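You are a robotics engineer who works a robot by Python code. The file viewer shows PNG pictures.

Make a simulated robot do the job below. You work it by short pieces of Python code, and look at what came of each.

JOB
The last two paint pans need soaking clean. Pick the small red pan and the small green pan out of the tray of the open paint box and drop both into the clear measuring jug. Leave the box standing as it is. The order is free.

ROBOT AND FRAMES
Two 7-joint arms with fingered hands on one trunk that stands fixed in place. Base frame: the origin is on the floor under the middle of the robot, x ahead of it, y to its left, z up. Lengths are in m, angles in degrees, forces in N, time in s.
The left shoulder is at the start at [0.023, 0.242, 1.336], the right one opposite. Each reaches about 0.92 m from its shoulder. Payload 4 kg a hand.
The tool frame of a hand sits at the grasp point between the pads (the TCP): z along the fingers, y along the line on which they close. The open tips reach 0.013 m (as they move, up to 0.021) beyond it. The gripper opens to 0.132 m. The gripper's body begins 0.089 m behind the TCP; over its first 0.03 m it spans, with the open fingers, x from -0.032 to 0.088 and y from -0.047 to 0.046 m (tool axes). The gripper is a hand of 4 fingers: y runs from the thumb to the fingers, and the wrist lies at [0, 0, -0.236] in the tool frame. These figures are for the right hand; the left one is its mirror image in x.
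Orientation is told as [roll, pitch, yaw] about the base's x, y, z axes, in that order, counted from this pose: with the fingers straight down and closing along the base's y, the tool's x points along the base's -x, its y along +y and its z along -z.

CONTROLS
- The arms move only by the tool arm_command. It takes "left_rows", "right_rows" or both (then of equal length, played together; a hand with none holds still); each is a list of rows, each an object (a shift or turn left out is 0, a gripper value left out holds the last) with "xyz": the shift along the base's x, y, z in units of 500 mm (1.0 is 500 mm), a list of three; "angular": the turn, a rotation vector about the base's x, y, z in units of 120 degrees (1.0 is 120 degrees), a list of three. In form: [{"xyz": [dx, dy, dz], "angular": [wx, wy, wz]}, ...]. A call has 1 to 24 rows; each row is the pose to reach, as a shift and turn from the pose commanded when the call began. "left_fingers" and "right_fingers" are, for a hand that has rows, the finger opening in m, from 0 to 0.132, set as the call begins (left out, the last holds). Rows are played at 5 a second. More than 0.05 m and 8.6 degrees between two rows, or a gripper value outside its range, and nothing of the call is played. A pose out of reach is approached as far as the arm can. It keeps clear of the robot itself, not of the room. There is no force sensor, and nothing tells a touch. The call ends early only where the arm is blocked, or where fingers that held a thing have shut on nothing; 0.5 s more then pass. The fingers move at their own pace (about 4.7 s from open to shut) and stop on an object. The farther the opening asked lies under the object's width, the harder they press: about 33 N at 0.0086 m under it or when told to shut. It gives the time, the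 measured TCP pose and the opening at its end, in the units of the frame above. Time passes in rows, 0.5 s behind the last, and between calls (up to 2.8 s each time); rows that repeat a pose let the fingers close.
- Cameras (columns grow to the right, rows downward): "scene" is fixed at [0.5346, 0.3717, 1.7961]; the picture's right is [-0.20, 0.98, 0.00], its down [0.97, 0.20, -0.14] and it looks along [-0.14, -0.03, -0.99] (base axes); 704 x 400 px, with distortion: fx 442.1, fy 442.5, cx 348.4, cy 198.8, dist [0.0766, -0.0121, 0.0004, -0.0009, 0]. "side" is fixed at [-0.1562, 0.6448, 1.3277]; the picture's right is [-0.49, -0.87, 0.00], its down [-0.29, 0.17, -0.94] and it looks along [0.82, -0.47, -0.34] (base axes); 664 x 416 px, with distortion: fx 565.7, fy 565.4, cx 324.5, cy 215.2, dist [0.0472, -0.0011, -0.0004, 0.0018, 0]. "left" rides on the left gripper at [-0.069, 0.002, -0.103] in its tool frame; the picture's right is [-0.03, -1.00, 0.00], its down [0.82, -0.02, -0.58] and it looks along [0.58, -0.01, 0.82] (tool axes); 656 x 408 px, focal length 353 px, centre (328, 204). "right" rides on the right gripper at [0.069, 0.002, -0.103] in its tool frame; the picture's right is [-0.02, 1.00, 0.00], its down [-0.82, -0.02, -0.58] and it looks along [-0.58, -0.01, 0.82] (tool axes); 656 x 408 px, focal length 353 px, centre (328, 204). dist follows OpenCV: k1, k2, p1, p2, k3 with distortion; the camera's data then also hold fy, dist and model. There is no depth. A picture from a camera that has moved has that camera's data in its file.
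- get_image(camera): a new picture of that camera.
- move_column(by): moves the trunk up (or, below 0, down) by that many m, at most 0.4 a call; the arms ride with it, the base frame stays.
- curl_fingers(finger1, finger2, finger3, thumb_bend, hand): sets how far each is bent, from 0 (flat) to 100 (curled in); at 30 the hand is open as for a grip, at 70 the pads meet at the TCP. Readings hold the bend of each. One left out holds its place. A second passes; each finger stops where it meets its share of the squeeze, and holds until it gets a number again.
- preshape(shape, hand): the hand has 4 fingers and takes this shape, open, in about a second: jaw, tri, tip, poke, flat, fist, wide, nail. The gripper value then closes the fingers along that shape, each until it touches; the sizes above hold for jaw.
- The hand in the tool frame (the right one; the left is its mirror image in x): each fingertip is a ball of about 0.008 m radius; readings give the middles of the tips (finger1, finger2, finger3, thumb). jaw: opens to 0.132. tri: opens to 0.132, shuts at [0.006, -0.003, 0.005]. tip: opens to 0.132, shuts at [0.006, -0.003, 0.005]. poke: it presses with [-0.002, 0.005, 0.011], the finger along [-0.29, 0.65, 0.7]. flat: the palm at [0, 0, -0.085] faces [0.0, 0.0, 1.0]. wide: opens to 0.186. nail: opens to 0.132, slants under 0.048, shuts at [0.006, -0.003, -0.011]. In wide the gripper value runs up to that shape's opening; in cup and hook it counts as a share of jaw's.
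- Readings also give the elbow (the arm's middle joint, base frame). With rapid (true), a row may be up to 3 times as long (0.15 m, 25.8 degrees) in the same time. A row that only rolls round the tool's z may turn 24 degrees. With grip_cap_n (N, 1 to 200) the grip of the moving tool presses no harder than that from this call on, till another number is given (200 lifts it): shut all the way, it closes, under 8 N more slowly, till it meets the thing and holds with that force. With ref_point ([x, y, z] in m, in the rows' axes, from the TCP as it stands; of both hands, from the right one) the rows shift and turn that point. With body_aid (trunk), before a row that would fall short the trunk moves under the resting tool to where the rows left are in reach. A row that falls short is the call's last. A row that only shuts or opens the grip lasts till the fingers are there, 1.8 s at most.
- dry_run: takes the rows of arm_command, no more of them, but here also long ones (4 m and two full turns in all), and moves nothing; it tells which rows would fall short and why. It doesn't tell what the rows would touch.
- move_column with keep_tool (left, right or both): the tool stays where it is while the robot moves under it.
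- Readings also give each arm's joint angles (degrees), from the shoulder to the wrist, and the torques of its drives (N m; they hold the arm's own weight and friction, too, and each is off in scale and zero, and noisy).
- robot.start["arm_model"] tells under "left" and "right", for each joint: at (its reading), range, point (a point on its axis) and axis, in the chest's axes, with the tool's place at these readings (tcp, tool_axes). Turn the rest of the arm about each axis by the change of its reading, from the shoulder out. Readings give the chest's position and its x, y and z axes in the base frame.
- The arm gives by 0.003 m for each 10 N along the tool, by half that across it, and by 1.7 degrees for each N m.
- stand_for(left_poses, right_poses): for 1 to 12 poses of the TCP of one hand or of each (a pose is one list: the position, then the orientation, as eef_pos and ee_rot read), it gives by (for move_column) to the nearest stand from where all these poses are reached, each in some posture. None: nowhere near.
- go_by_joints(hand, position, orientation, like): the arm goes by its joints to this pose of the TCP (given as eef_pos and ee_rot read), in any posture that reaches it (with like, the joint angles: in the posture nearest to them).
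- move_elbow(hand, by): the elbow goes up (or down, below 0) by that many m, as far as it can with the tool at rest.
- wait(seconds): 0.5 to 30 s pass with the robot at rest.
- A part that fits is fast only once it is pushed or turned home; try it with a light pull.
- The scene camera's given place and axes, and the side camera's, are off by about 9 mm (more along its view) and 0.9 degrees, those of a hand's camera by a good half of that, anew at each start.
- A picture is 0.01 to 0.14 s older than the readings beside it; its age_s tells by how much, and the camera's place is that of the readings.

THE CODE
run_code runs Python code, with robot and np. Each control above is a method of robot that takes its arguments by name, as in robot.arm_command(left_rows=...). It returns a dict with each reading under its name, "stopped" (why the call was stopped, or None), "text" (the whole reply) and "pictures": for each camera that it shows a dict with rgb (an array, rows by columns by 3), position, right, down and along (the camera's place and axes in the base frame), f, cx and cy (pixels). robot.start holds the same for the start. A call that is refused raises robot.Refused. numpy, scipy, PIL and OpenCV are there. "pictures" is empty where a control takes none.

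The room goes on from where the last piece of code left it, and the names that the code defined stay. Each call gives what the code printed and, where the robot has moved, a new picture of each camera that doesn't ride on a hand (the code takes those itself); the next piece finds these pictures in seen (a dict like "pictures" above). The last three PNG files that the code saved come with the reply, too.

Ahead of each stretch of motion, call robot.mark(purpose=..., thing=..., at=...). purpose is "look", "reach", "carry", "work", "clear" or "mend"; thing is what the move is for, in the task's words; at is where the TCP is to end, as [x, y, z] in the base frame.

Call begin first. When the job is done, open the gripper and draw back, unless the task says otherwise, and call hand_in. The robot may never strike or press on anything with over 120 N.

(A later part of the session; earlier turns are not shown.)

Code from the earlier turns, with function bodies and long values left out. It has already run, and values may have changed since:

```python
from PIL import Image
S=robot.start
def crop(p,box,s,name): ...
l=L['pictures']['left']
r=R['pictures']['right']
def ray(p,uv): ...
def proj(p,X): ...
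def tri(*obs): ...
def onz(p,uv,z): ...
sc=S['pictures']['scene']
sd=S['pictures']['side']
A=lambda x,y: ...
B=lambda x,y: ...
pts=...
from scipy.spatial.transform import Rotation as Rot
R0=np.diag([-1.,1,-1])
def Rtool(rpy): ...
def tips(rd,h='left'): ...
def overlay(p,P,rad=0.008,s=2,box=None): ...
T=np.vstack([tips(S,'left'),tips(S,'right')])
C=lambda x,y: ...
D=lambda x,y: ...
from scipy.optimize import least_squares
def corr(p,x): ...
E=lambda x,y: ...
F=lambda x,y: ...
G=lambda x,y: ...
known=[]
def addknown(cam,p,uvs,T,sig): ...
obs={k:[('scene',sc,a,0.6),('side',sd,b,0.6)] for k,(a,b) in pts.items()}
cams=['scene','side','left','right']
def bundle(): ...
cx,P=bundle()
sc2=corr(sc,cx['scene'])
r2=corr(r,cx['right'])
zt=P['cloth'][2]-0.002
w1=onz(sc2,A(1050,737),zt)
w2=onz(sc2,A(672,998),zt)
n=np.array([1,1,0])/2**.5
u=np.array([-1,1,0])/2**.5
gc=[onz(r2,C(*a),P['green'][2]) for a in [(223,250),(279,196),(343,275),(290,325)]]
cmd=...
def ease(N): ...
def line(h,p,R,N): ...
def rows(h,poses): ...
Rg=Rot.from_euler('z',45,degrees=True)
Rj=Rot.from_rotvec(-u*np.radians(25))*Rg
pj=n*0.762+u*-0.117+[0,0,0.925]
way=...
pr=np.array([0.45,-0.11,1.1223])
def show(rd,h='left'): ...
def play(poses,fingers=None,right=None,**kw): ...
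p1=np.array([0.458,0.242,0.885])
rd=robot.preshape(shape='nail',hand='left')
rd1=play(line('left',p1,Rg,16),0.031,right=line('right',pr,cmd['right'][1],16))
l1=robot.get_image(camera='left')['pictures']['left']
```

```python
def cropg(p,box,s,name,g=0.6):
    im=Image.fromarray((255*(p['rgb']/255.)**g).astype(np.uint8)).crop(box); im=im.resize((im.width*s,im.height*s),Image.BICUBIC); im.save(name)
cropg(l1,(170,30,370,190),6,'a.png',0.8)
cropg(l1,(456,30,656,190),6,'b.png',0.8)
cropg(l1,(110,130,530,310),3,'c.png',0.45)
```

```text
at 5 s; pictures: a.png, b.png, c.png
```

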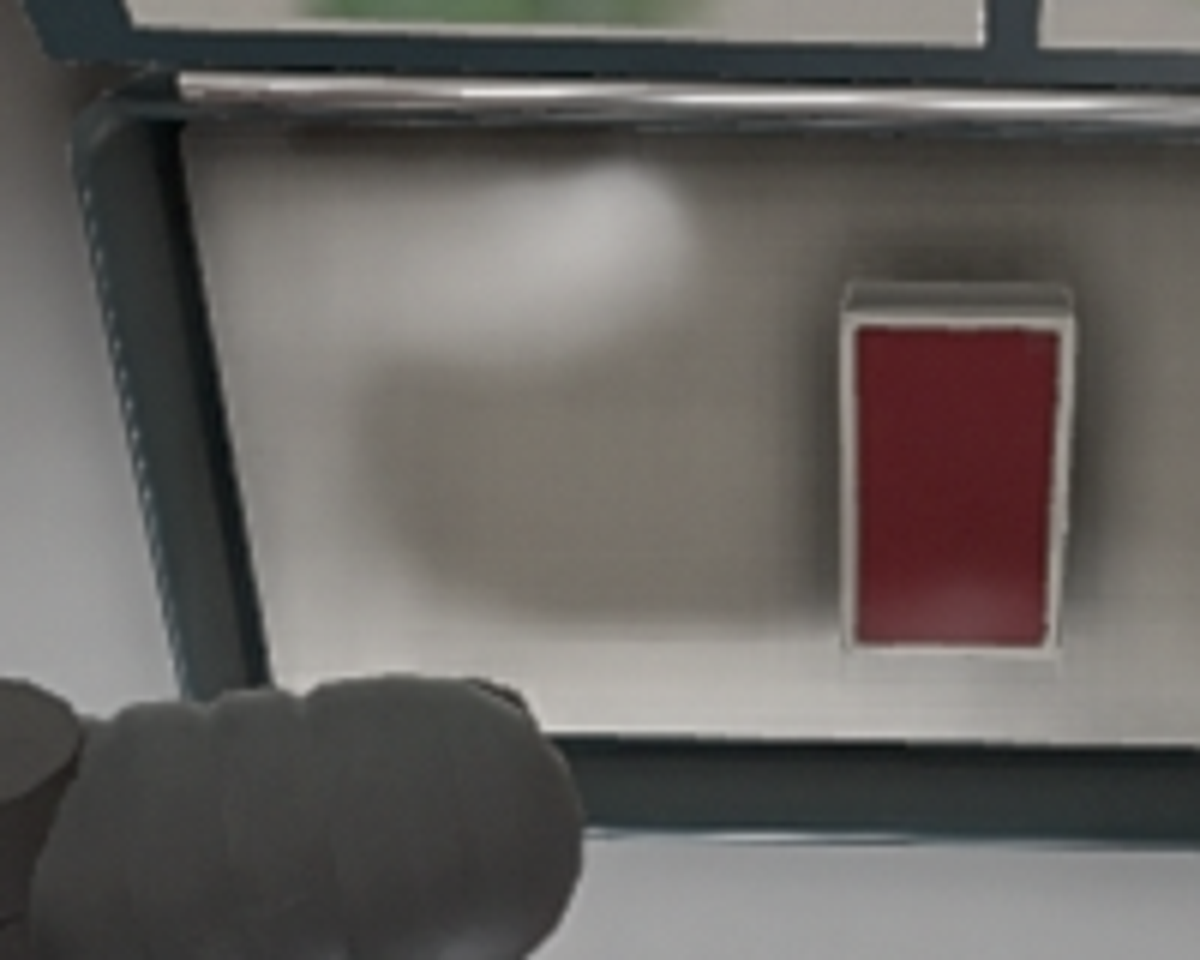

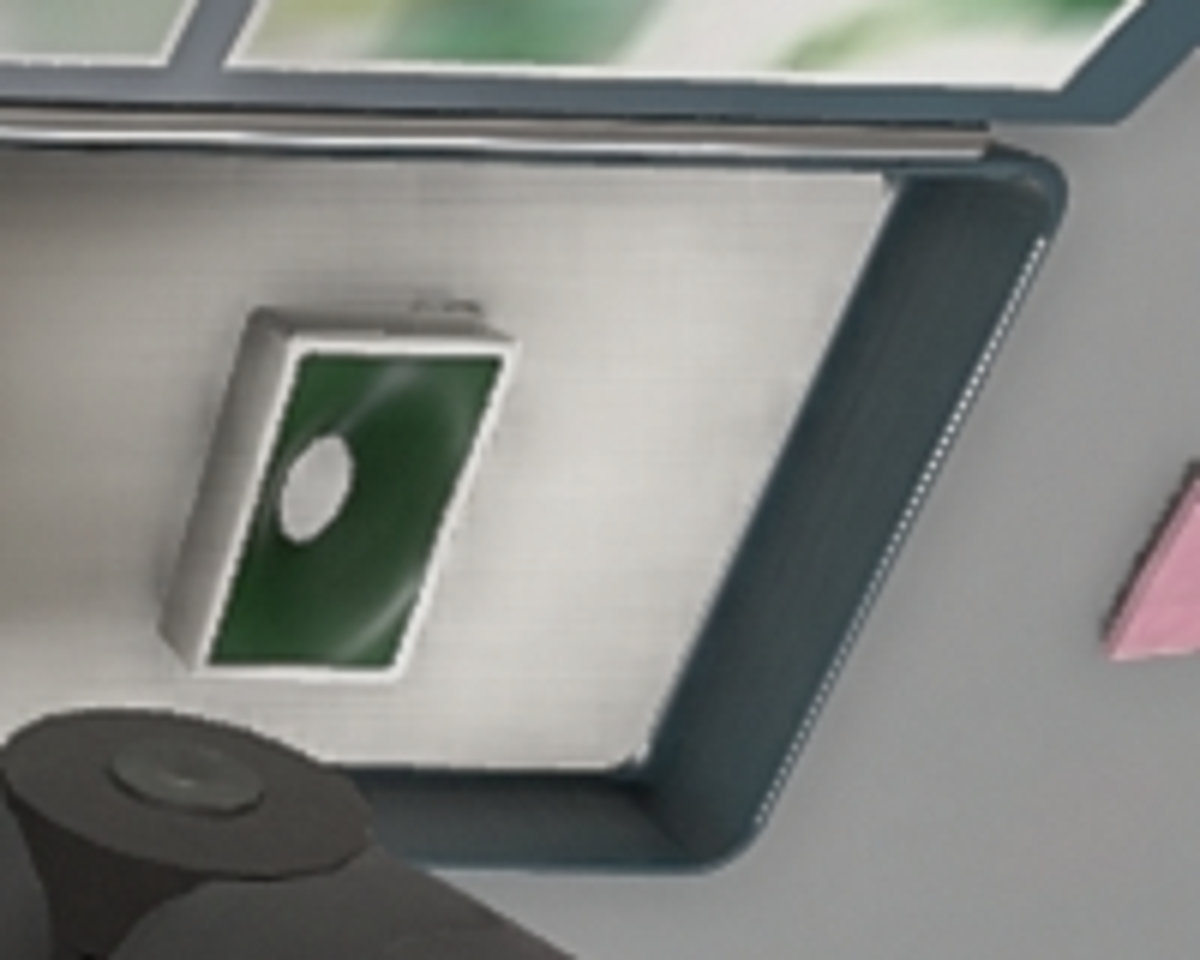

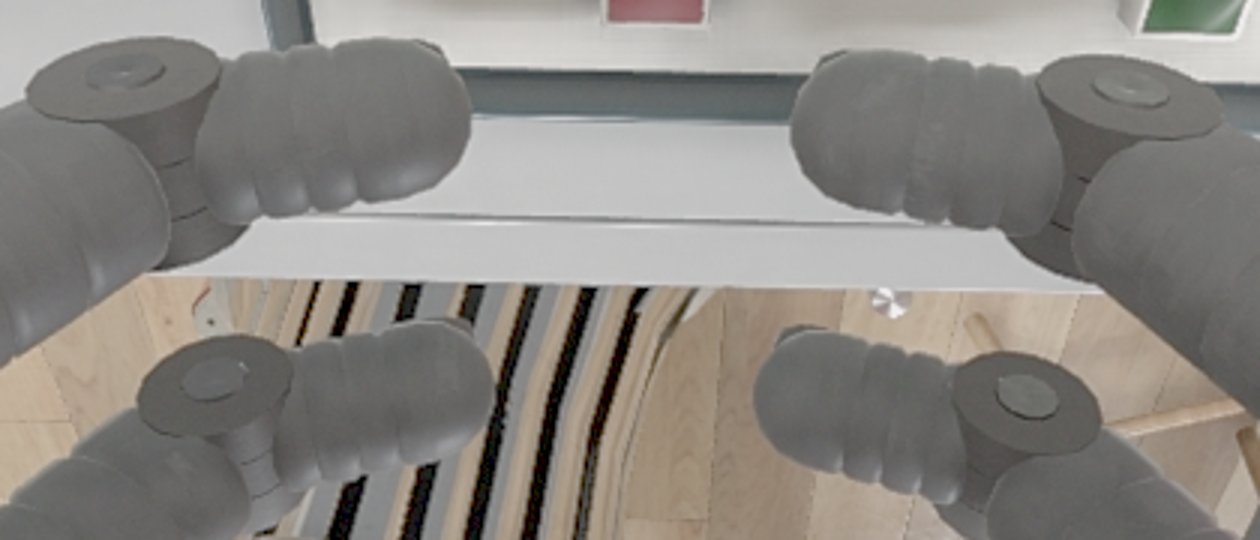

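```python
Ha=lambda x,y:(170+(x+.5)/6-.5,30+(y+.5)/6-.5)
Hb=lambda x,y:(456+(x+.5)/6-.5,30+(y+.5)/6-.5)
Hc=lambda x,y:(110+(x+.5)/3-.5,130+(y+.5)/3-.5)
def diag(q):
    h=[np.r_[a,1] for a in q];x=np.cross(np.cross(h[0],h[2]),np.cross(h[1],h[3]));return tuple(x[:2]/x[2])
rq=[Ha(*a) for a in [(840,309),(1077,314),(1059,660),(841,656)]]
gq=[Hb(*a) for a in [(289,334),(522,338),(403,683),(190,678)]]
obs['red'].append(('left',l1,diag(rq),0.6));obs['green'].append(('left',l1,diag(gq),0.6))
obs['cloth'].append(('left',l1,Hb(1110,660),1))
addknown('left',l1,[Hc(*a) for a in [(393,119),(870,130),(428,388),(820,398)]],tips(rd1),1.5)
cx,P=bundle()
l1c=corr(l1,cx['left'])
UN=lambda X:np.array([X@u,X@n,X[2]])
ztop=(P['red'][2]+P['green'][2])/2
print('red',[UN(onz(l1c,a,ztop)) for a in rq]);print('green',[UN(onz(l1c,a,ztop)) for a in gq])
def onplane(p,uv,nn,d):
    o,v=ray(p,uv);return o+v*(d-o@nn)/(v@nn)
g0=onz(l1c,gq[0],ztop);g3=onz(l1c,gq[3],ztop)
print('pan bottom if vertical',UN(onplane(l1c,Hb(252,307),u,g0@u)),UN(onplane(l1c,Hb(160,630),u,g3@u)))
for zf in (0.802,0.804,0.806):
    print('floor',zf,[UN(onz(l1c,a,zf))[:2] for a in [Hb(252,307),Hb(160,630),Hb(640,772),Hb(890,190),Ha(800,741),Ha(272,680),Ha(846,284),Ha(1072,288)]])
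for zf in (0.817,0.819,0.821):
    print('rim',zf,[UN(onz(l1c,a,zf))[:2] for a in [Hb(760,822),Hb(1040,243),Ha(900,843),Ha(178,680),Ha(80,180),Hb(500,163),Ha(900,135)]])
# finger joint in tool frame
Rt=Rtool(rd1['left_ee_rot']);pt=np.array(rd1['left_eef_pos'])
sh=dict(l1c);sh['position']=l1c['position']-Rt[:,0]*0.0357
for a,b in [((125,70),(214,379)),((1131,88),(1027,396)),((393,119),(428,388)),((870,130),(820,398))]:
    X,e=tri((l1c,Hc(*a)),(sh,Hc(*b)));print(Rt.T@(X-pt),e)
```

```text
rms 0.6674785577976489 max 2.812170686139055
scene [ 0.004   0.0004 -0.0055] [0.3702 0.0641 0.3311]
side [-0.002  -0.0039 -0.0021] [-0.0218 -0.2706  0.0067]
left [ 0.002  -0.0025 -0.0006] [ 0.009 -0.009 -0.032]
right [ 0.0019 -0.0018  0.001 ] [ 0.1669  0.108  -0.0149]
red [0.4634 0.2445 0.8141] [0.0006 0.0007 0.0016]
green [0.5297 0.1782 0.8141] [0.0006 0.0012 0.0018]
c_front_L [0.3972 0.2681 0.8174] [0.0014 0.0014 0.0021]
c_front_R [0.5385 0.1266 0.8185] [0.0015 0.0017 0.0024]
c_back_R [0.5812 0.1697 0.8177] [0.0013 0.0015 0.0022]
c_back_L [0.4416 0.3098 0.8161] [0.0016 0.0014 0.0022]
lidL [0.4792 0.3517 0.8495] [0.0016 0.0013 0.0022]
lidR [0.6206 0.2102 0.8515] [0.0014 0.0013 0.0022]
cloth [0.5753 0.1106 0.8049] [0.001  0.0015 0.0019]
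ctr [0.2101 0.3849 0.8144] [0.0085 0.0019 0.026 ]
jugb [0.6264 0.4621 0.8001] [0.0047 0.0029 0.0055]
jugt [0.6284 0.4627 0.9425] [0.0039 0.0025 0.0043]
red [array([-0.1453,  0.5154,  0.8141]), array([-0.1643,  0.5155,  0.8141]), array([-0.1644,  0.4855,  0.8141]), array([-0.1452,  0.4855,  0.8141])]
green [array([-0.2389,  0.5155,  0.8141]), array([-0.2577,  0.5156,  0.8141]), array([-0.2584,  0.4854,  0.8141]), array([-0.2394,  0.4854,  0.8141])]
pan bottom if vertical [-0.2389  0.5155  0.8065] [-0.2394  0.4864  0.8059]
floor 0.802 [array([-0.2411,  0.5143]), array([-0.2412,  0.4847]), array([-0.292 ,  0.4709]), array([-0.291 ,  0.5248]), array([-0.1406,  0.471 ]), array([-0.0906,  0.4763]), array([-0.1453,  0.5141]), array([-0.1645,  0.5142])]
floor 0.804 [array([-0.2401,  0.5148]), array([-0.2403,  0.4855]), array([-0.2905,  0.472 ]), array([-0.2895,  0.5253]), array([-0.1407,  0.472 ]), array([-0.0913,  0.4773]), array([-0.1454,  0.5147]), array([-0.1644,  0.5147])]
floor 0.806 [array([-0.2392,  0.5153]), array([-0.2393,  0.4864]), array([-0.289,  0.473]), array([-0.288 ,  0.5257]), array([-0.1408,  0.473 ]), array([-0.092 ,  0.4782]), array([-0.1455,  0.5152]), array([-0.1643,  0.5153])]
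rim 0.817 [array([-0.2936,  0.4737]), array([-0.2932,  0.5244]), array([-0.1506,  0.4684]), array([-0.0875,  0.4833]), array([-0.0879,  0.5246]), array([-0.2495,  0.5293]), array([-0.1501,  0.5292])]
rim 0.819 [array([-0.2919,  0.4748]), array([-0.2915,  0.5249]), array([-0.1506,  0.4696]), array([-0.0883,  0.4842]), array([-0.0886,  0.5251]), array([-0.2483,  0.5297]), array([-0.1501,  0.5296])]
rim 0.821 [array([-0.2903,  0.4759]), array([-0.2899,  0.5254]), array([-0.1506,  0.4707]), array([-0.0891,  0.4852]), array([-0.0894,  0.5256]), array([-0.2472,  0.5302]), array([-0.1502,  0.53  ])]
[-0.0278  0.0426 -0.0214] [0.0, 0.0]
[-0.0296 -0.0416 -0.0235] [0.0002, 0.0002]
[-0.0188  0.0228 -0.0128] [0.0, 0.0]
[-0.0196 -0.0228 -0.0141] [0.0003, 0.0003]
at 5 s; pictures: none, as the robot has not moved
```

```python
W=lambda a,b,z:u*a+n*b+np.array([0,0,z])
p2=W(-0.1548,0.4760,0.823)
robot.mark(purpose='reach',thing='small red pan',at=W(-0.1548,0.4760,0.803).tolist())
rd2=play(line('left',p2,Rg,5))
print([UN(t) for t in tips(rd2)])
l2=robot.get_image(camera='left')['pictures']['left']
overlay(corr(l2,cx['left']),np.vstack([tips(rd2),P['red'],P['green']])).save('a.png')
cropg(l2,(200,100,460,300),5,'b.png',0.6)
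```

```text
t 6.7 stopped None
_eef_pos [0.4438, 0.2274, 0.8232]
_ee_rot [0.1, -0.3, 44.6]
_width 0.0311
_bend [66.0, 66.0, 66.0, 50.0]
_fingertips [[-0.0182, 0.0227, -0.0107], [0.0175, 0.0231, -0.0107], [0.0176, -0.023, -0.011], [-0.0176, -0.0238, -0.0108]]
_joint angles [31.6, 36.8, -52.3, 95.8, -134.2, 88.7, -1.6]
_joint torques [13.9, 4.13, 5.39, 4.15, -0.19, -0.09, -0.03]
_elbow [0.1947, 0.4376, 1.0894]
tips base [[0.4408, 0.2563, 0.834], [0.4151, 0.2315, 0.8338], [0.4474, 0.1986, 0.8341], [0.473, 0.2228, 0.8341]]
[array([-0.1305,  0.4929,  0.834 ]), array([-0.1298,  0.4572,  0.8338]), array([-0.1759,  0.4568,  0.8341]), array([-0.177 ,  0.492 ,  0.8341])]
at 7 s; pictures: scene, side, a.png, b.png
```

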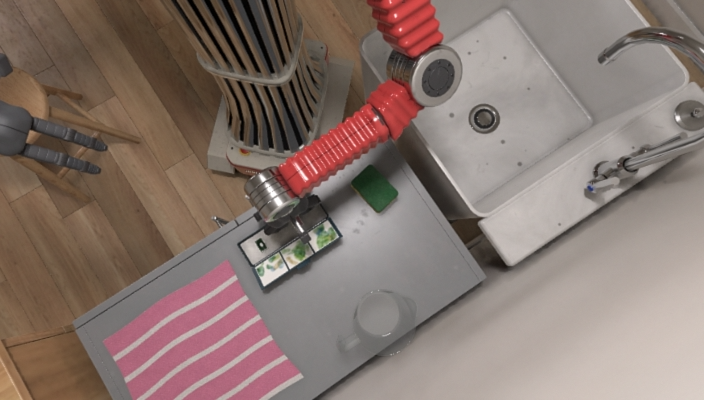

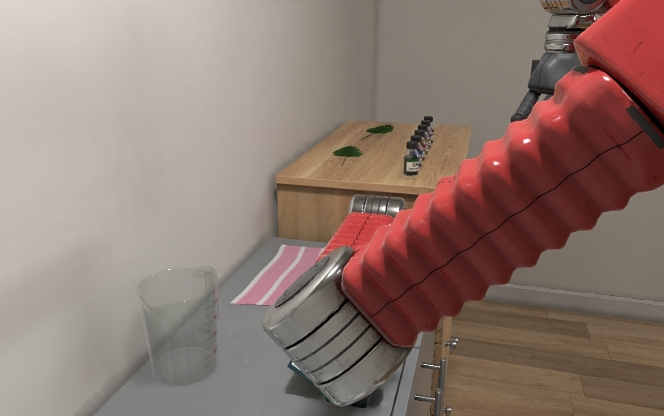

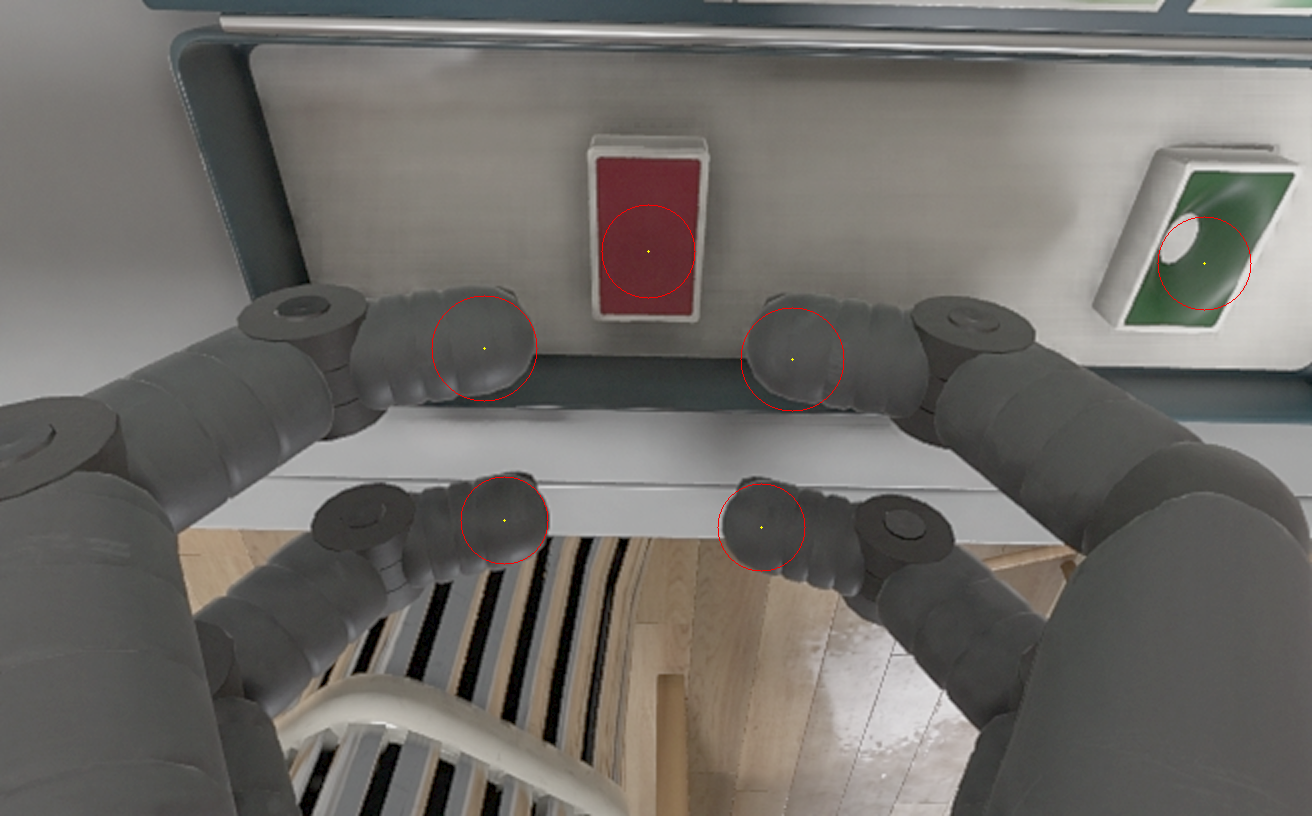

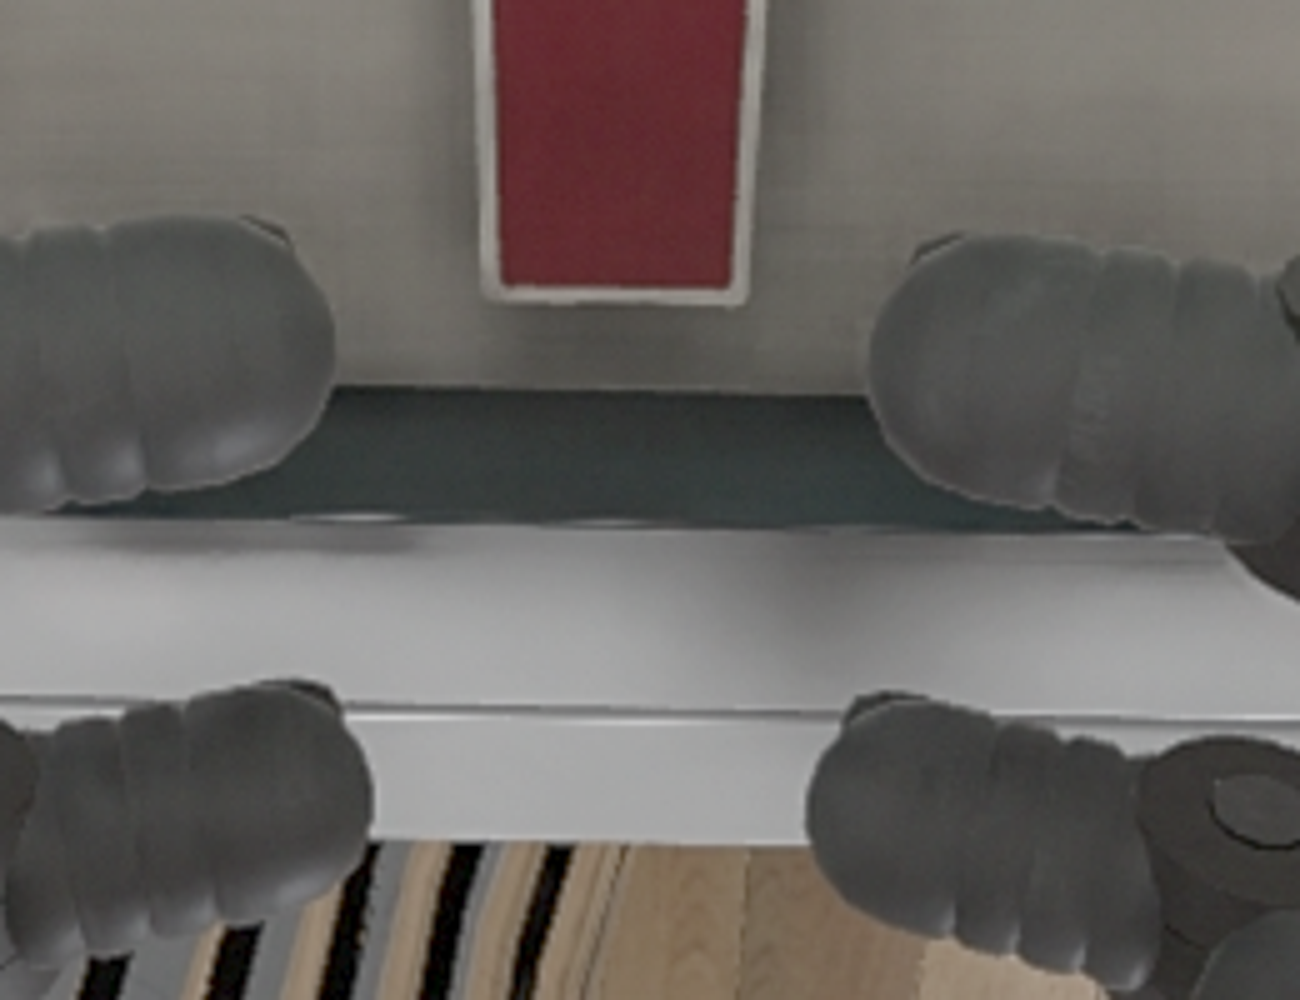

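```python
rq2=[G(*a) for a in [(587,149),(710,152),(699,322),(592,320)]]
gq2=[G(*a) for a in [(1186,162),(1303,165),(1219,333),(1116,330)]]
for nm,q1,q2 in (('red',rq,rq2),('green',gq,gq2)):
    for i in range(4): obs[nm+str(i)]=[('left',l1,q1[i],0.8),('left',l2,q2[i],1.2)]
    obs[nm].append(('left',l2,diag(q2),1))
cx,P=bundle()
for k in P: print(k,UN(P[k]))
l1c=corr(l1,cx['left']);l2c=corr(l2,cx['left'])
for z in (0.808,0.810,0.812,0.814,0.816):
    print(z,[UN(onz(l1c,diag(q),z))[:2] for q in (rq,gq)],[UN(onz(l2c,diag(q),z))[:2] for q in (rq2,gq2)],np.linalg.norm(onz(l2c,rq2[0],z)-onz(l2c,rq2[1],z)).round(4),np.linalg.norm(onz(l2c,rq2[0],z)-onz(l2c,rq2[3],z)).round(4))
for z in (0.802,0.804,0.806): print('floor edge',z,UN(onz(l1c,Ha(800,741),z)),UN(onz(l2c,G(640,357),z)))
for z in (0.817,0.819,0.821): print('rim',z,UN(onz(l1c,Ha(900,843),z)),UN(onz(l2c,G(640,411),z)))
```

```text
rms 0.7317969574127531 max 3.799442348192674
scene [ 0.0028 -0.0025 -0.0058] [0.1131 0.1648 0.3727]
side [-0.001  -0.0036 -0.0036] [ 0.01   -0.3734  0.1367]
left [ 0.0022 -0.0002 -0.0006] [ 1.1493 -0.0515 -0.0059]
right [ 0.0021 -0.0013  0.0013] [ 0.1225  0.1134 -0.0062]
red [0.4643 0.2455 0.8133] [0.0006 0.0006 0.0015]
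green [0.5309 0.1787 0.8131] [0.0006 0.001  0.0014]
c_front_L [0.3982 0.2686 0.8163] [0.0014 0.0013 0.0019]
c_front_R [0.5397 0.127  0.8176] [0.0015 0.0016 0.0022]
c_back_R [0.5825 0.1702 0.8169] [0.0012 0.0014 0.002 ]
c_back_L [0.4428 0.3103 0.8151] [0.0016 0.0014 0.0021]
lidL [0.4804 0.3524 0.8487] [0.0016 0.0013 0.002 ]
lidR [0.6219 0.2107 0.851 ] [0.0013 0.0012 0.0019]
cloth [0.5767 0.111  0.8038] [0.001  0.0014 0.0016]
ctr [0.2227 0.3869 0.8335] [0.0066 0.0018 0.022 ]
jugb [0.6282 0.4631 0.7996] [0.0047 0.0029 0.0054]
jugt [0.6297 0.4634 0.9426] [0.0039 0.0025 0.0042]
red0 [0.4695 0.2636 0.8195] [0.0027 0.0015 0.0114]
red1 [0.4817 0.2494 0.8142] [0.0032 0.0057 0.0249]
red2 [0.4586 0.2256 0.8064] [0.0029 0.0039 0.01  ]
red3 [0.4455 0.2408 0.8096] [0.0034 0.0026 0.0089]
green0 [0.5348 0.1957 0.8126] [0.0008 0.0015 0.0024]
green1 [0.5485 0.1816 0.8115] [0.0009 0.0015 0.002 ]
green2 [0.5271 0.161  0.8127] [0.0007 0.0021 0.0023]
green3 [0.5137 0.1748 0.8132] [0.0006 0.0023 0.0029]
red [-0.1547  0.5019  0.8133]
green [-0.249   0.5017  0.8131]
c_front_L [-0.0917  0.4715  0.8163]
c_front_R [-0.2918  0.4715  0.8176]
c_back_R [-0.2915  0.5322  0.8169]
c_back_L [-0.0937  0.5326  0.8151]
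lidL [-0.0905  0.5888  0.8487]
lidR [-0.2908  0.5887  0.851 ]
cloth [-0.3293  0.4863  0.8038]
ctr [0.1161 0.431  0.8335]
jugb [-0.1167  0.7717  0.7996]
jugt [-0.1176  0.7729  0.9426]
red0 [-0.1456  0.5183  0.8195]
red1 [-0.1642  0.517   0.8142]
red2 [-0.1647  0.4838  0.8064]
red3 [-0.1448  0.4853  0.8096]
green0 [-0.2398  0.5166  0.8126]
green1 [-0.2594  0.5163  0.8115]
green2 [-0.2589  0.4865  0.8127]
green3 [-0.2396  0.4869  0.8132]
0.808 [array([-0.1548,  0.5   ]), array([-0.2519,  0.4999])] [array([-0.1546,  0.5001]), array([-0.253 ,  0.5001])] 0.0201 0.031
0.81 [array([-0.1548,  0.5007]), array([-0.2508,  0.5006])] [array([-0.1546,  0.5008]), array([-0.2514,  0.5008])] 0.0197 0.0305
0.812 [array([-0.1548,  0.5013]), array([-0.2497,  0.5013])] [array([-0.1546,  0.5016]), array([-0.2498,  0.5016])] 0.0194 0.0299
0.814 [array([-0.1548,  0.502 ]), array([-0.2486,  0.502 ])] [array([-0.1546,  0.5023]), array([-0.2481,  0.5023])] 0.0191 0.0294
0.816 [array([-0.1548,  0.5027]), array([-0.2475,  0.5026])] [array([-0.1546,  0.5031]), array([-0.2465,  0.5031])] 0.0187 0.0289
floor edge 0.802 [-0.1406  0.473   0.802 ] [-0.1534  0.4734  0.802 ]
floor edge 0.804 [-0.1407  0.474   0.804 ] [-0.1534  0.4745  0.804 ]
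floor edge 0.806 [-0.1408  0.4749  0.806 ] [-0.1535  0.4757  0.806 ]
rim 0.817 [-0.1505  0.4702  0.817 ] [-0.1537  0.4703  0.817 ]
rim 0.819 [-0.1506  0.4713  0.819 ] [-0.1538  0.4716  0.819 ]
rim 0.821 [-0.1506  0.4724  0.821 ] [-0.1538  0.473   0.821 ]
at 7 s; pictures: none, as the robot has not moved
```

```python
p3=W(-0.1556,0.4773,0.8015)
rd3=play(line('left',p3,Rg,5))
print([UN(t) for t in tips(rd3)])
l3=robot.get_image(camera='left')['pictures']['left']
overlay(corr(l3,cx['left']),np.vstack([tips(rd3),P['red'],P['green']])).save('a.png')
cropg(l3,(200,70,460,300),4,'b.png',0.6)
```

```text
t 7.9 stopped None
_eef_pos [0.4454, 0.2267, 0.8015]
_ee_rot [0.1, -0.2, 44.6]
_width 0.0311
_bend [66.0, 66.0, 66.0, 50.0]
_fingertips [[-0.0182, 0.0227, -0.0107], [0.0175, 0.0231, -0.0107], [0.0176, -0.023, -0.011], [-0.0176, -0.0238, -0.0108]]
_joint angles [30.4, 35.3, -52.2, 92.4, -135.8, 86.4, -3.3]
_joint torques [14.64, 4.88, 5.48, 4.69, -0.13, 0.11, 0.02]
_elbow [0.1913, 0.4267, 1.0822]
tips base [[0.4424, 0.2556, 0.8123], [0.4167, 0.2308, 0.8122], [0.449, 0.1979, 0.8124], [0.4746, 0.2221, 0.8123]]
[array([-0.1321,  0.4936,  0.8123]), array([-0.1314,  0.4579,  0.8122]), array([-0.1775,  0.4574,  0.8124]), array([-0.1786,  0.4926,  0.8123])]
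at 8 s; pictures: scene, side, a.png, b.png
```

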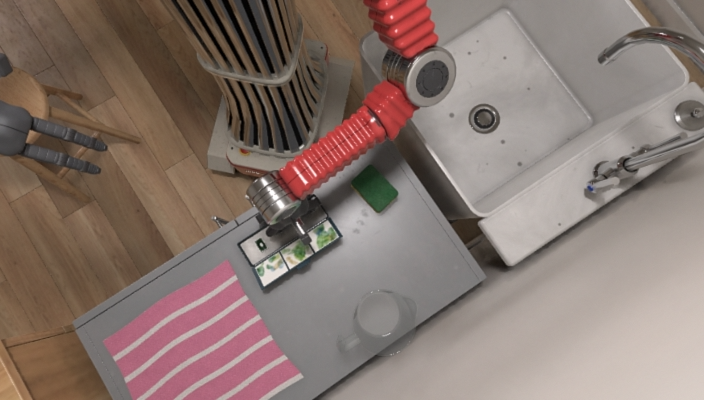

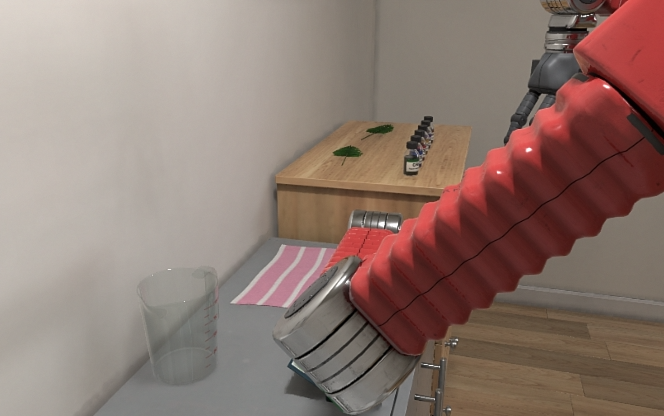

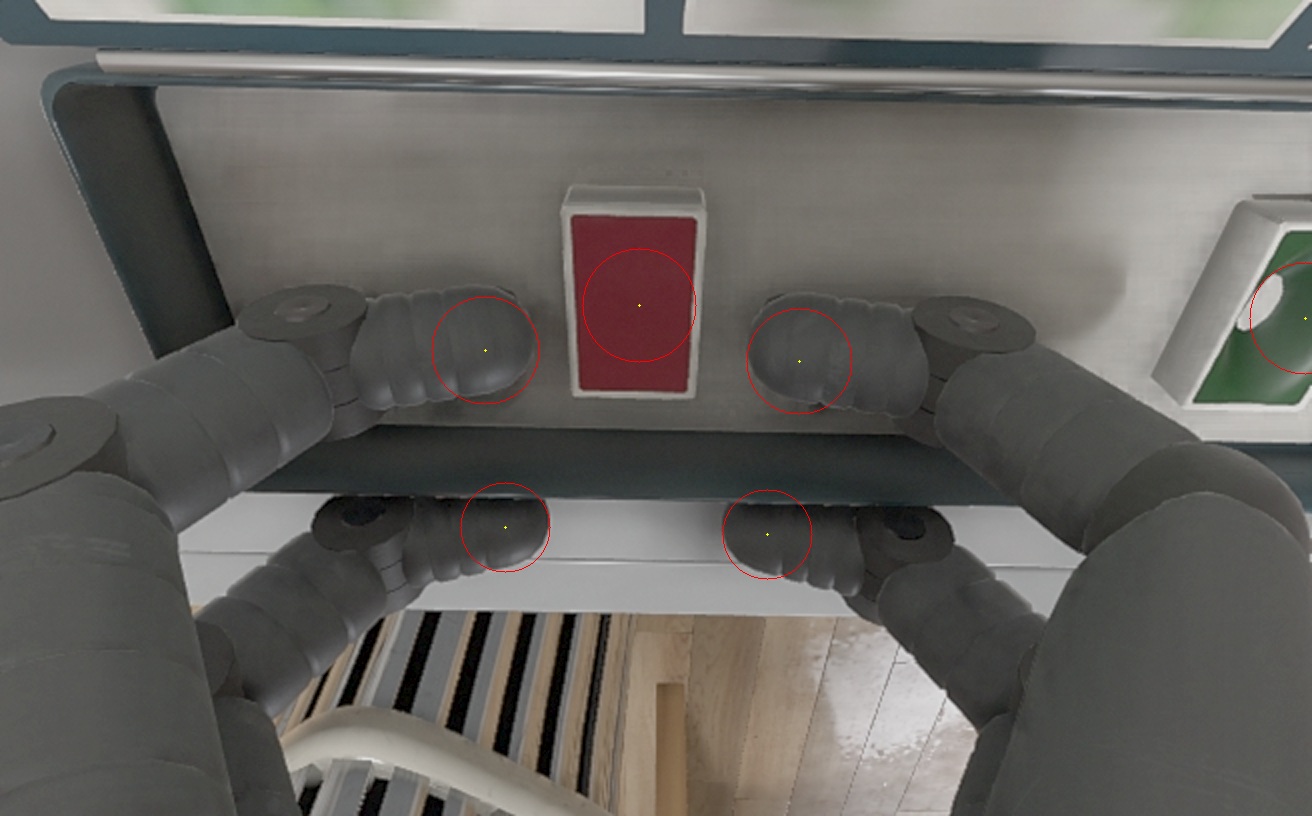

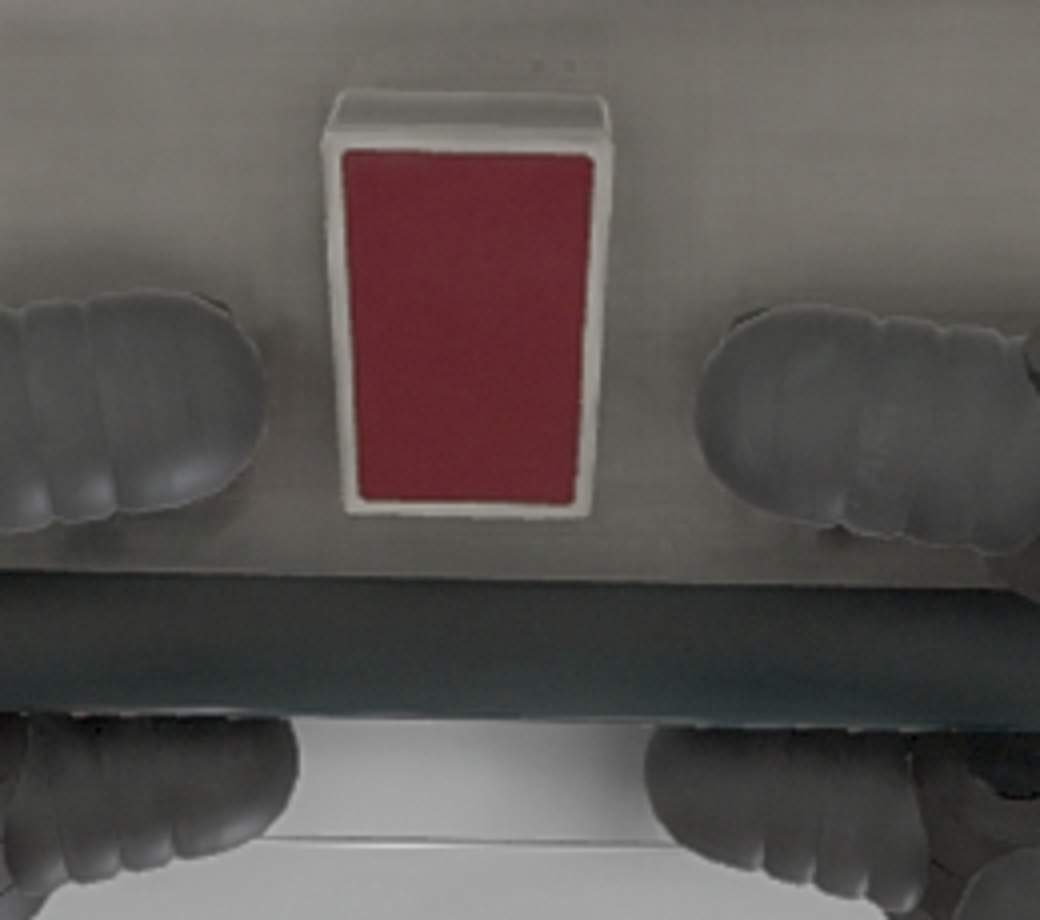

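```python
l3c=corr(l3,cx['left'])
I=lambda x,y:(200+(x+.5)/4-.5,70+(y+.5)/4-.5)
rq3=[I(*a) for a in [(321,134),(614,139),(592,520),(344,515)]]
for z in (0.808,0.810,0.812,0.814):
    o=[]
    for c,q,g in ((l1c,rq,(gq[0],gq[3])),(l2c,rq2,(gq2[0],gq2[3])),(l3c,rq3,(G(1283,222),G(1184,408)))):
        X=[onz(c,a,z) for a in q];Gs=[onz(c,a,z) for a in g]
        o.append(np.array([(np.linalg.norm(X[0]-X[1])+np.linalg.norm(X[2]-X[3]))/2,(np.linalg.norm(X[0]-X[3])+np.linalg.norm(X[2]-X[1]))/2,(np.mean(X,0)-np.mean(Gs,0))@u,np.mean(X,0)@u,np.mean(X,0)@n]))
    print(z,*o)
```

```text
0.808 [ 0.0197  0.0308  0.0873 -0.1548  0.4999] [ 0.0201  0.031   0.0887 -0.1546  0.5001] [ 0.02    0.0311  0.0895 -0.1539  0.4983]
0.81 [ 0.0195  0.0305  0.0863 -0.1548  0.5006] [ 0.0197  0.0304  0.0872 -0.1546  0.5008] [ 0.0196  0.0305  0.0876 -0.1539  0.4993]
0.812 [ 0.0193  0.0301  0.0854 -0.1548  0.5013] [ 0.0194  0.0299  0.0857 -0.1546  0.5016] [ 0.0192  0.0298  0.0857 -0.154   0.5002]
0.814 [ 0.0191  0.0298  0.0844 -0.1548  0.502 ] [ 0.0191  0.0294  0.0842 -0.1546  0.5023] [ 0.0188  0.0292  0.0838 -0.1541  0.5012]
at 8 s; pictures: none, as the robot has not moved
```

```python
p4=W(-0.1552,0.4773,0.799)
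robot.mark(purpose='reach',thing='small red pan',at=p4.tolist())
rd4=play([(p4,Rg)])
rd5=play([(p4,Rg)],0.0,grip_cap_n=5)
print([UN(t) for t in tips(rd5)])
l5=robot.get_image(camera='left')['pictures']['left']
cropg(l5,(0,0,656,408),2,'a.png',0.6)
```

```text
t 8.3 stopped None
_eef_pos [0.4465, 0.227, 0.7998]
_ee_rot [0.0, -0.3, 44.6]
_width 0.0312
_bend [66.0, 66.0, 66.0, 49.0]
_fingertips [[-0.0182, 0.0227, -0.0107], [0.0175, 0.0231, -0.0107], [0.0176, -0.023, -0.011], [-0.0176, -0.0238, -0.0108]]
_joint angles [30.3, 35.4, -52.2, 92.3, -135.9, 86.2, -3.3]
_joint torques [12.46, 4.82, 4.46, 3.35, -0.21, -0.04, -0.05]
_elbow [0.1883, 0.4263, 1.0813]
tips base [[0.4435, 0.2559, 0.8106], [0.4178, 0.2311, 0.8104], [0.4501, 0.1982, 0.8107], [0.4757, 0.2224, 0.8107]]
t 10.2 stopped None
_eef_pos [0.4464, 0.2273, 0.7998]
_ee_rot [0.0, -0.3, 44.7]
_width 0.0078
_bend [71.0, 75.0, 75.0, 55.0]
_fingertips [[-0.0176, 0.015, -0.0113], [0.0179, 0.0062, -0.0117], [0.0179, -0.0063, -0.0112], [-0.0181, -0.0145, -0.0113]]
_joint angles [30.3, 35.4, -52.2, 92.4, -135.9, 86.2, -3.2]
_joint torques [12.56, 4.34, 4.47, 3.81, 0.0, 0.14, -0.03]
_elbow [0.1883, 0.4263, 1.0813]
tips base [[0.4483, 0.2503, 0.8112], [0.4293, 0.2191, 0.8114], [0.4381, 0.2102, 0.8109], [0.4694, 0.2297, 0.8112]]
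[array([-0.14  ,  0.494 ,  0.8112]), array([-0.1486,  0.4584,  0.8114]), array([-0.1611,  0.4584,  0.8109]), array([-0.1695,  0.4943,  0.8112])]
at 10 s; pictures: scene, side, a.png
```

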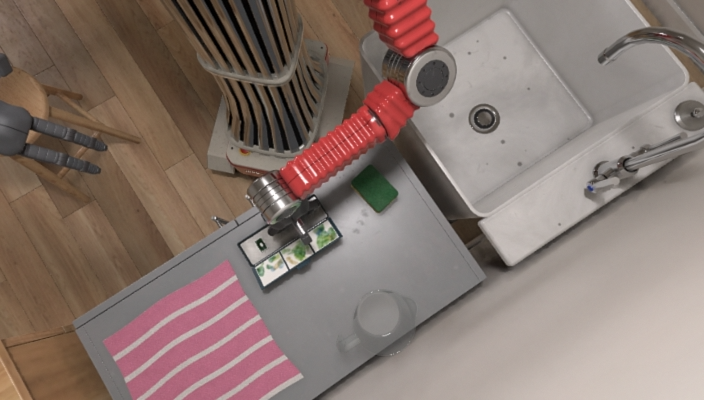

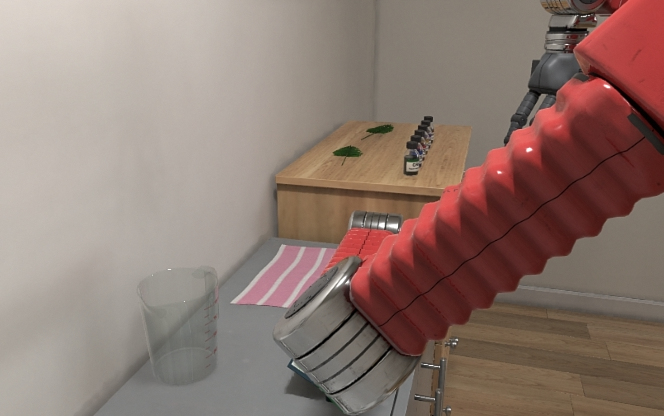

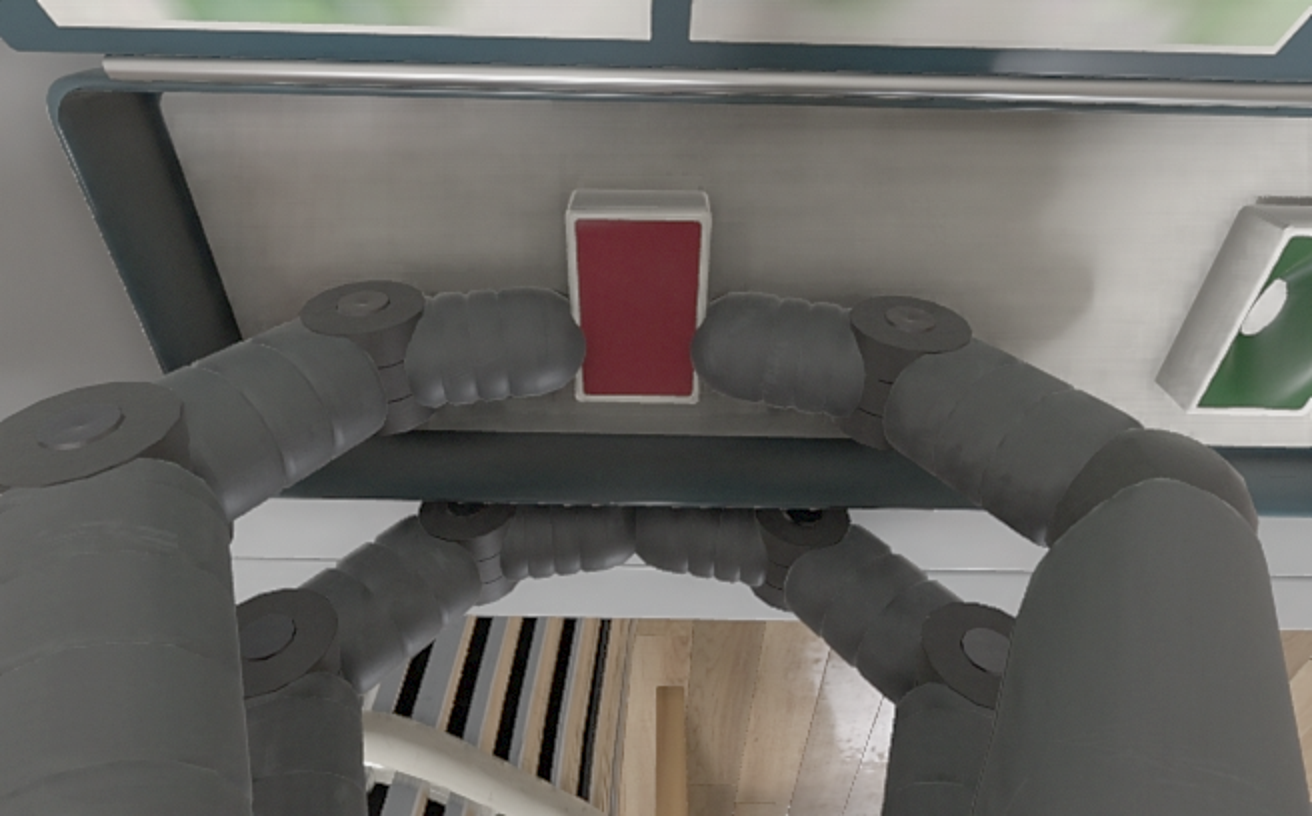

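```python
robot.mark(purpose='carry',thing='small red pan',at=(p4+[0,0,0.04]).tolist())
rd6=play([(p4+[0,0,0.008*i],Rg) for i in range(1,6)])
l6=robot.get_image(camera='left')['pictures']['left']
cropg(l6,(0,0,656,408),2,'a.png',0.6)
```

```text
t 11.7 stopped None
_eef_pos [0.4458, 0.2271, 0.84]
_ee_rot [0.0, -0.3, 44.7]
_width 0.007
_bend [71.0, 75.0, 75.0, 55.0]
_fingertips [[-0.0176, 0.015, -0.0113], [0.0179, 0.0062, -0.0117], [0.0179, -0.0063, -0.0112], [-0.0181, -0.0145, -0.0113]]
_joint angles [32.1, 37.2, -51.1, 97.8, -133.5, 91.1, -1.1]
_joint torques [14.49, 4.04, 5.73, 4.03, -0.02, 0.1, -0.08]
_elbow [0.1899, 0.4371, 1.0936]
tips base [[0.4477, 0.2501, 0.8514], [0.4287, 0.2189, 0.8516], [0.4375, 0.21, 0.8511], [0.4688, 0.2295, 0.8514]]
at 12 s; pictures: scene, side, a.png
```

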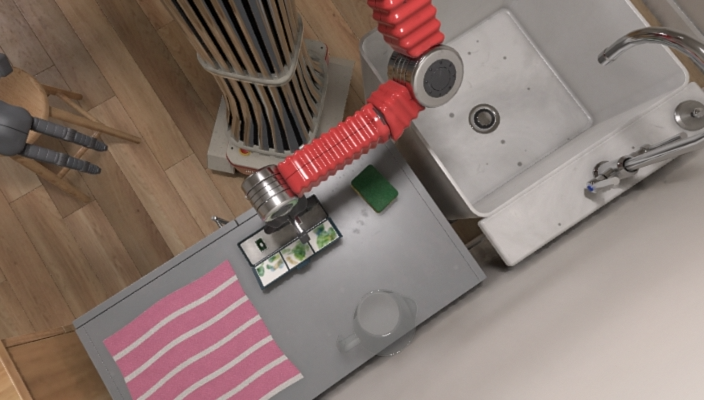

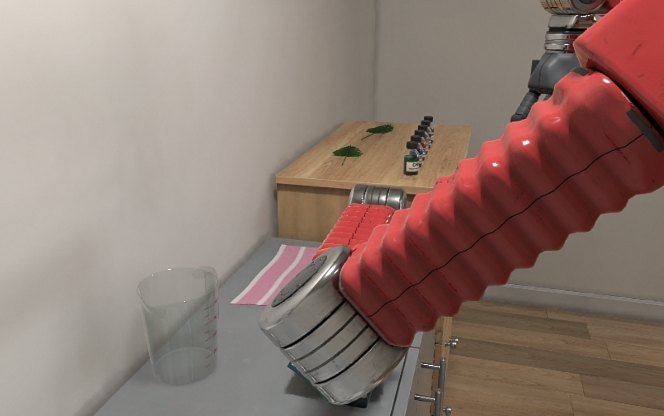

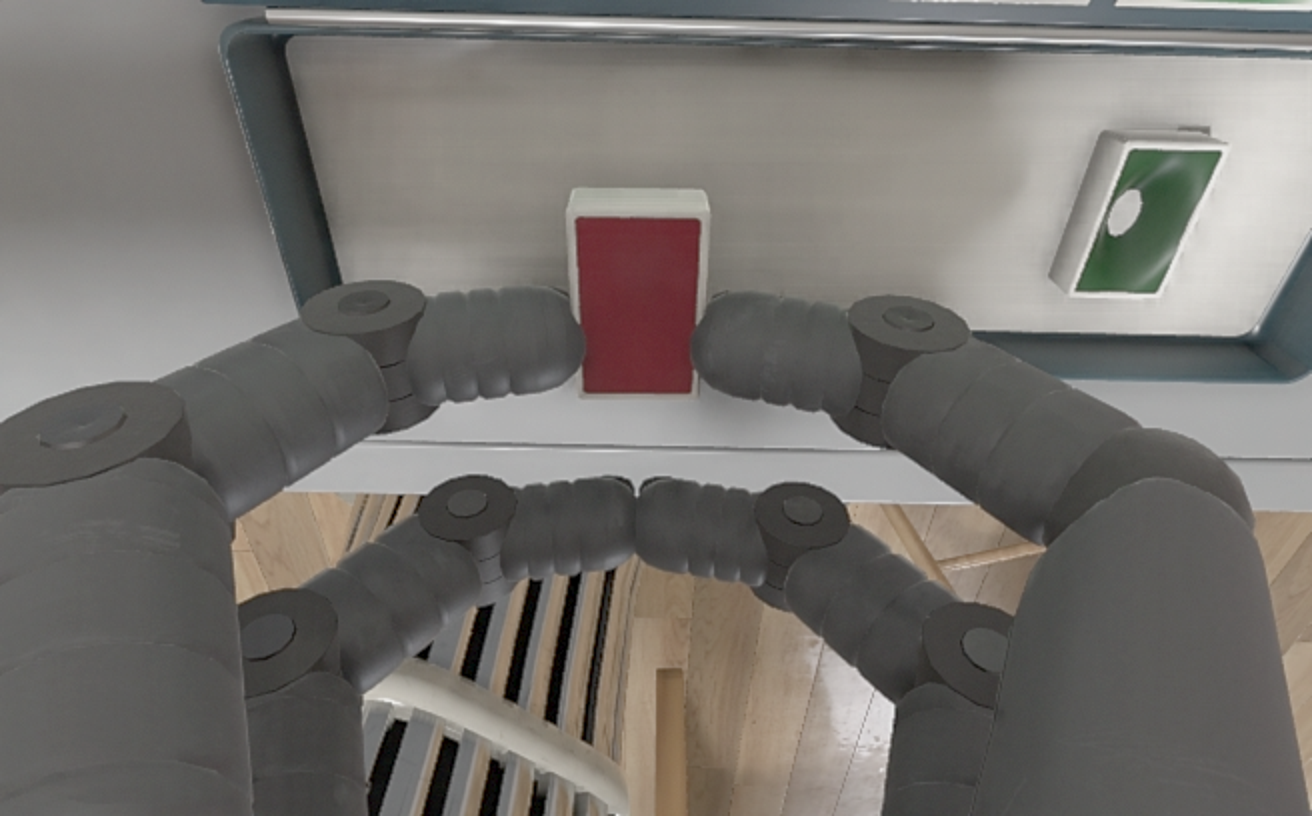

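```python
def bez(ctrl,R,N,h='left'):
    p0,Rr=cmd[h];rv=(R*Rr.inv()).as_rotvec();out=[]
    for s in ease(N):
        q=[p0]+[np.array(c) for c in ctrl]
        while len(q)>1: q=[a+(b-a)*s for a,b in zip(q[:-1],q[1:])]
        out.append((q[0],Rot.from_rotvec(rv*s)*Rr))
    return out
Rj=Rot.from_rotvec(-u*np.radians(20))*Rg
pj=W(-0.118,0.750,0.962)
path=bez([cmd['left'][0]+[0,0,0.12],W(-0.125,0.63,1.01),pj],Rj,16)
print([UN(p).round(3).tolist() for p,_ in path],max(np.linalg.norm(a[0]-b[0]) for a,b in zip(path,path[1:])))
d=robot.dry_run(left_rows=rows('left',path))['text'];print(d)
if d.startswith('every row'):
    robot.mark(purpose='carry',thing='small red pan',at=pj.tolist())
    rd7=play(path)
    l7=robot.get_image(camera='left')['pictures']['left']
    th=np.linspace(0,2*np.pi,24,endpoint=False)
    ring=np.vstack([[W(-0.117+.057*np.cos(t),0.772+.057*np.sin(t),0.942) for t in th],[W(-0.117+.047*np.cos(t),0.772+.047*np.sin(t),0.803) for t in th]])
    overlay(corr(l7,cx['left']),ring,rad=0.0005).save('a.png')
```

```text
[[-0.155, 0.477, 0.843], [-0.155, 0.478, 0.854], [-0.154, 0.481, 0.87], [-0.153, 0.488, 0.89], [-0.151, 0.5, 0.911], [-0.148, 0.517, 0.931], [-0.144, 0.541, 0.949], [-0.139, 0.569, 0.964], [-0.134, 0.6, 0.973], [-0.13, 0.632, 0.979], [-0.126, 0.664, 0.98], [-0.123, 0.692, 0.977], [-0.12, 0.716, 0.973], [-0.119, 0.734, 0.968], [-0.118, 0.746, 0.964], [-0.118, 0.75, 0.962]] 0.03307406026142414
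every row is in reach
left fingertips at the last pose, as now bent (base frame): [[0.611, 0.466, 0.978], [0.594, 0.436, 0.966], [0.602, 0.428, 0.966], [0.632, 0.445, 0.978]]
t 14.4 stopped stopped in row 13 (left hand): the held thing left the tool; the commanded pose is now the measured one
_eef_pos [0.5807, 0.4081, 0.9781]
_ee_rot [0.3, -17.2, 45.1]
_width 0.0002
_bend [75.0, 75.0, 75.0, 84.0]
_fingertips [[-0.018, 0.0071, -0.0098], [0.0179, 0.0072, -0.0102], [0.0172, -0.0057, -0.0103], [-0.0177, -0.0076, -0.0102]]
_joint angles [48.5, 46.8, -46.7, 86.9, -134.6, 92.0, -18.9]
_joint torques [16.82, 6.5, 6.4, 3.04, -0.41, -0.13, -0.04]
_elbow [0.2274, 0.4841, 1.1783]
tips base [[0.5858, 0.4232, 0.9928], [0.5614, 0.3989, 0.9826], [0.571, 0.3902, 0.9828], [0.5959, 0.4125, 0.993]]
at 14 s; pictures: scene, side, a.png
```

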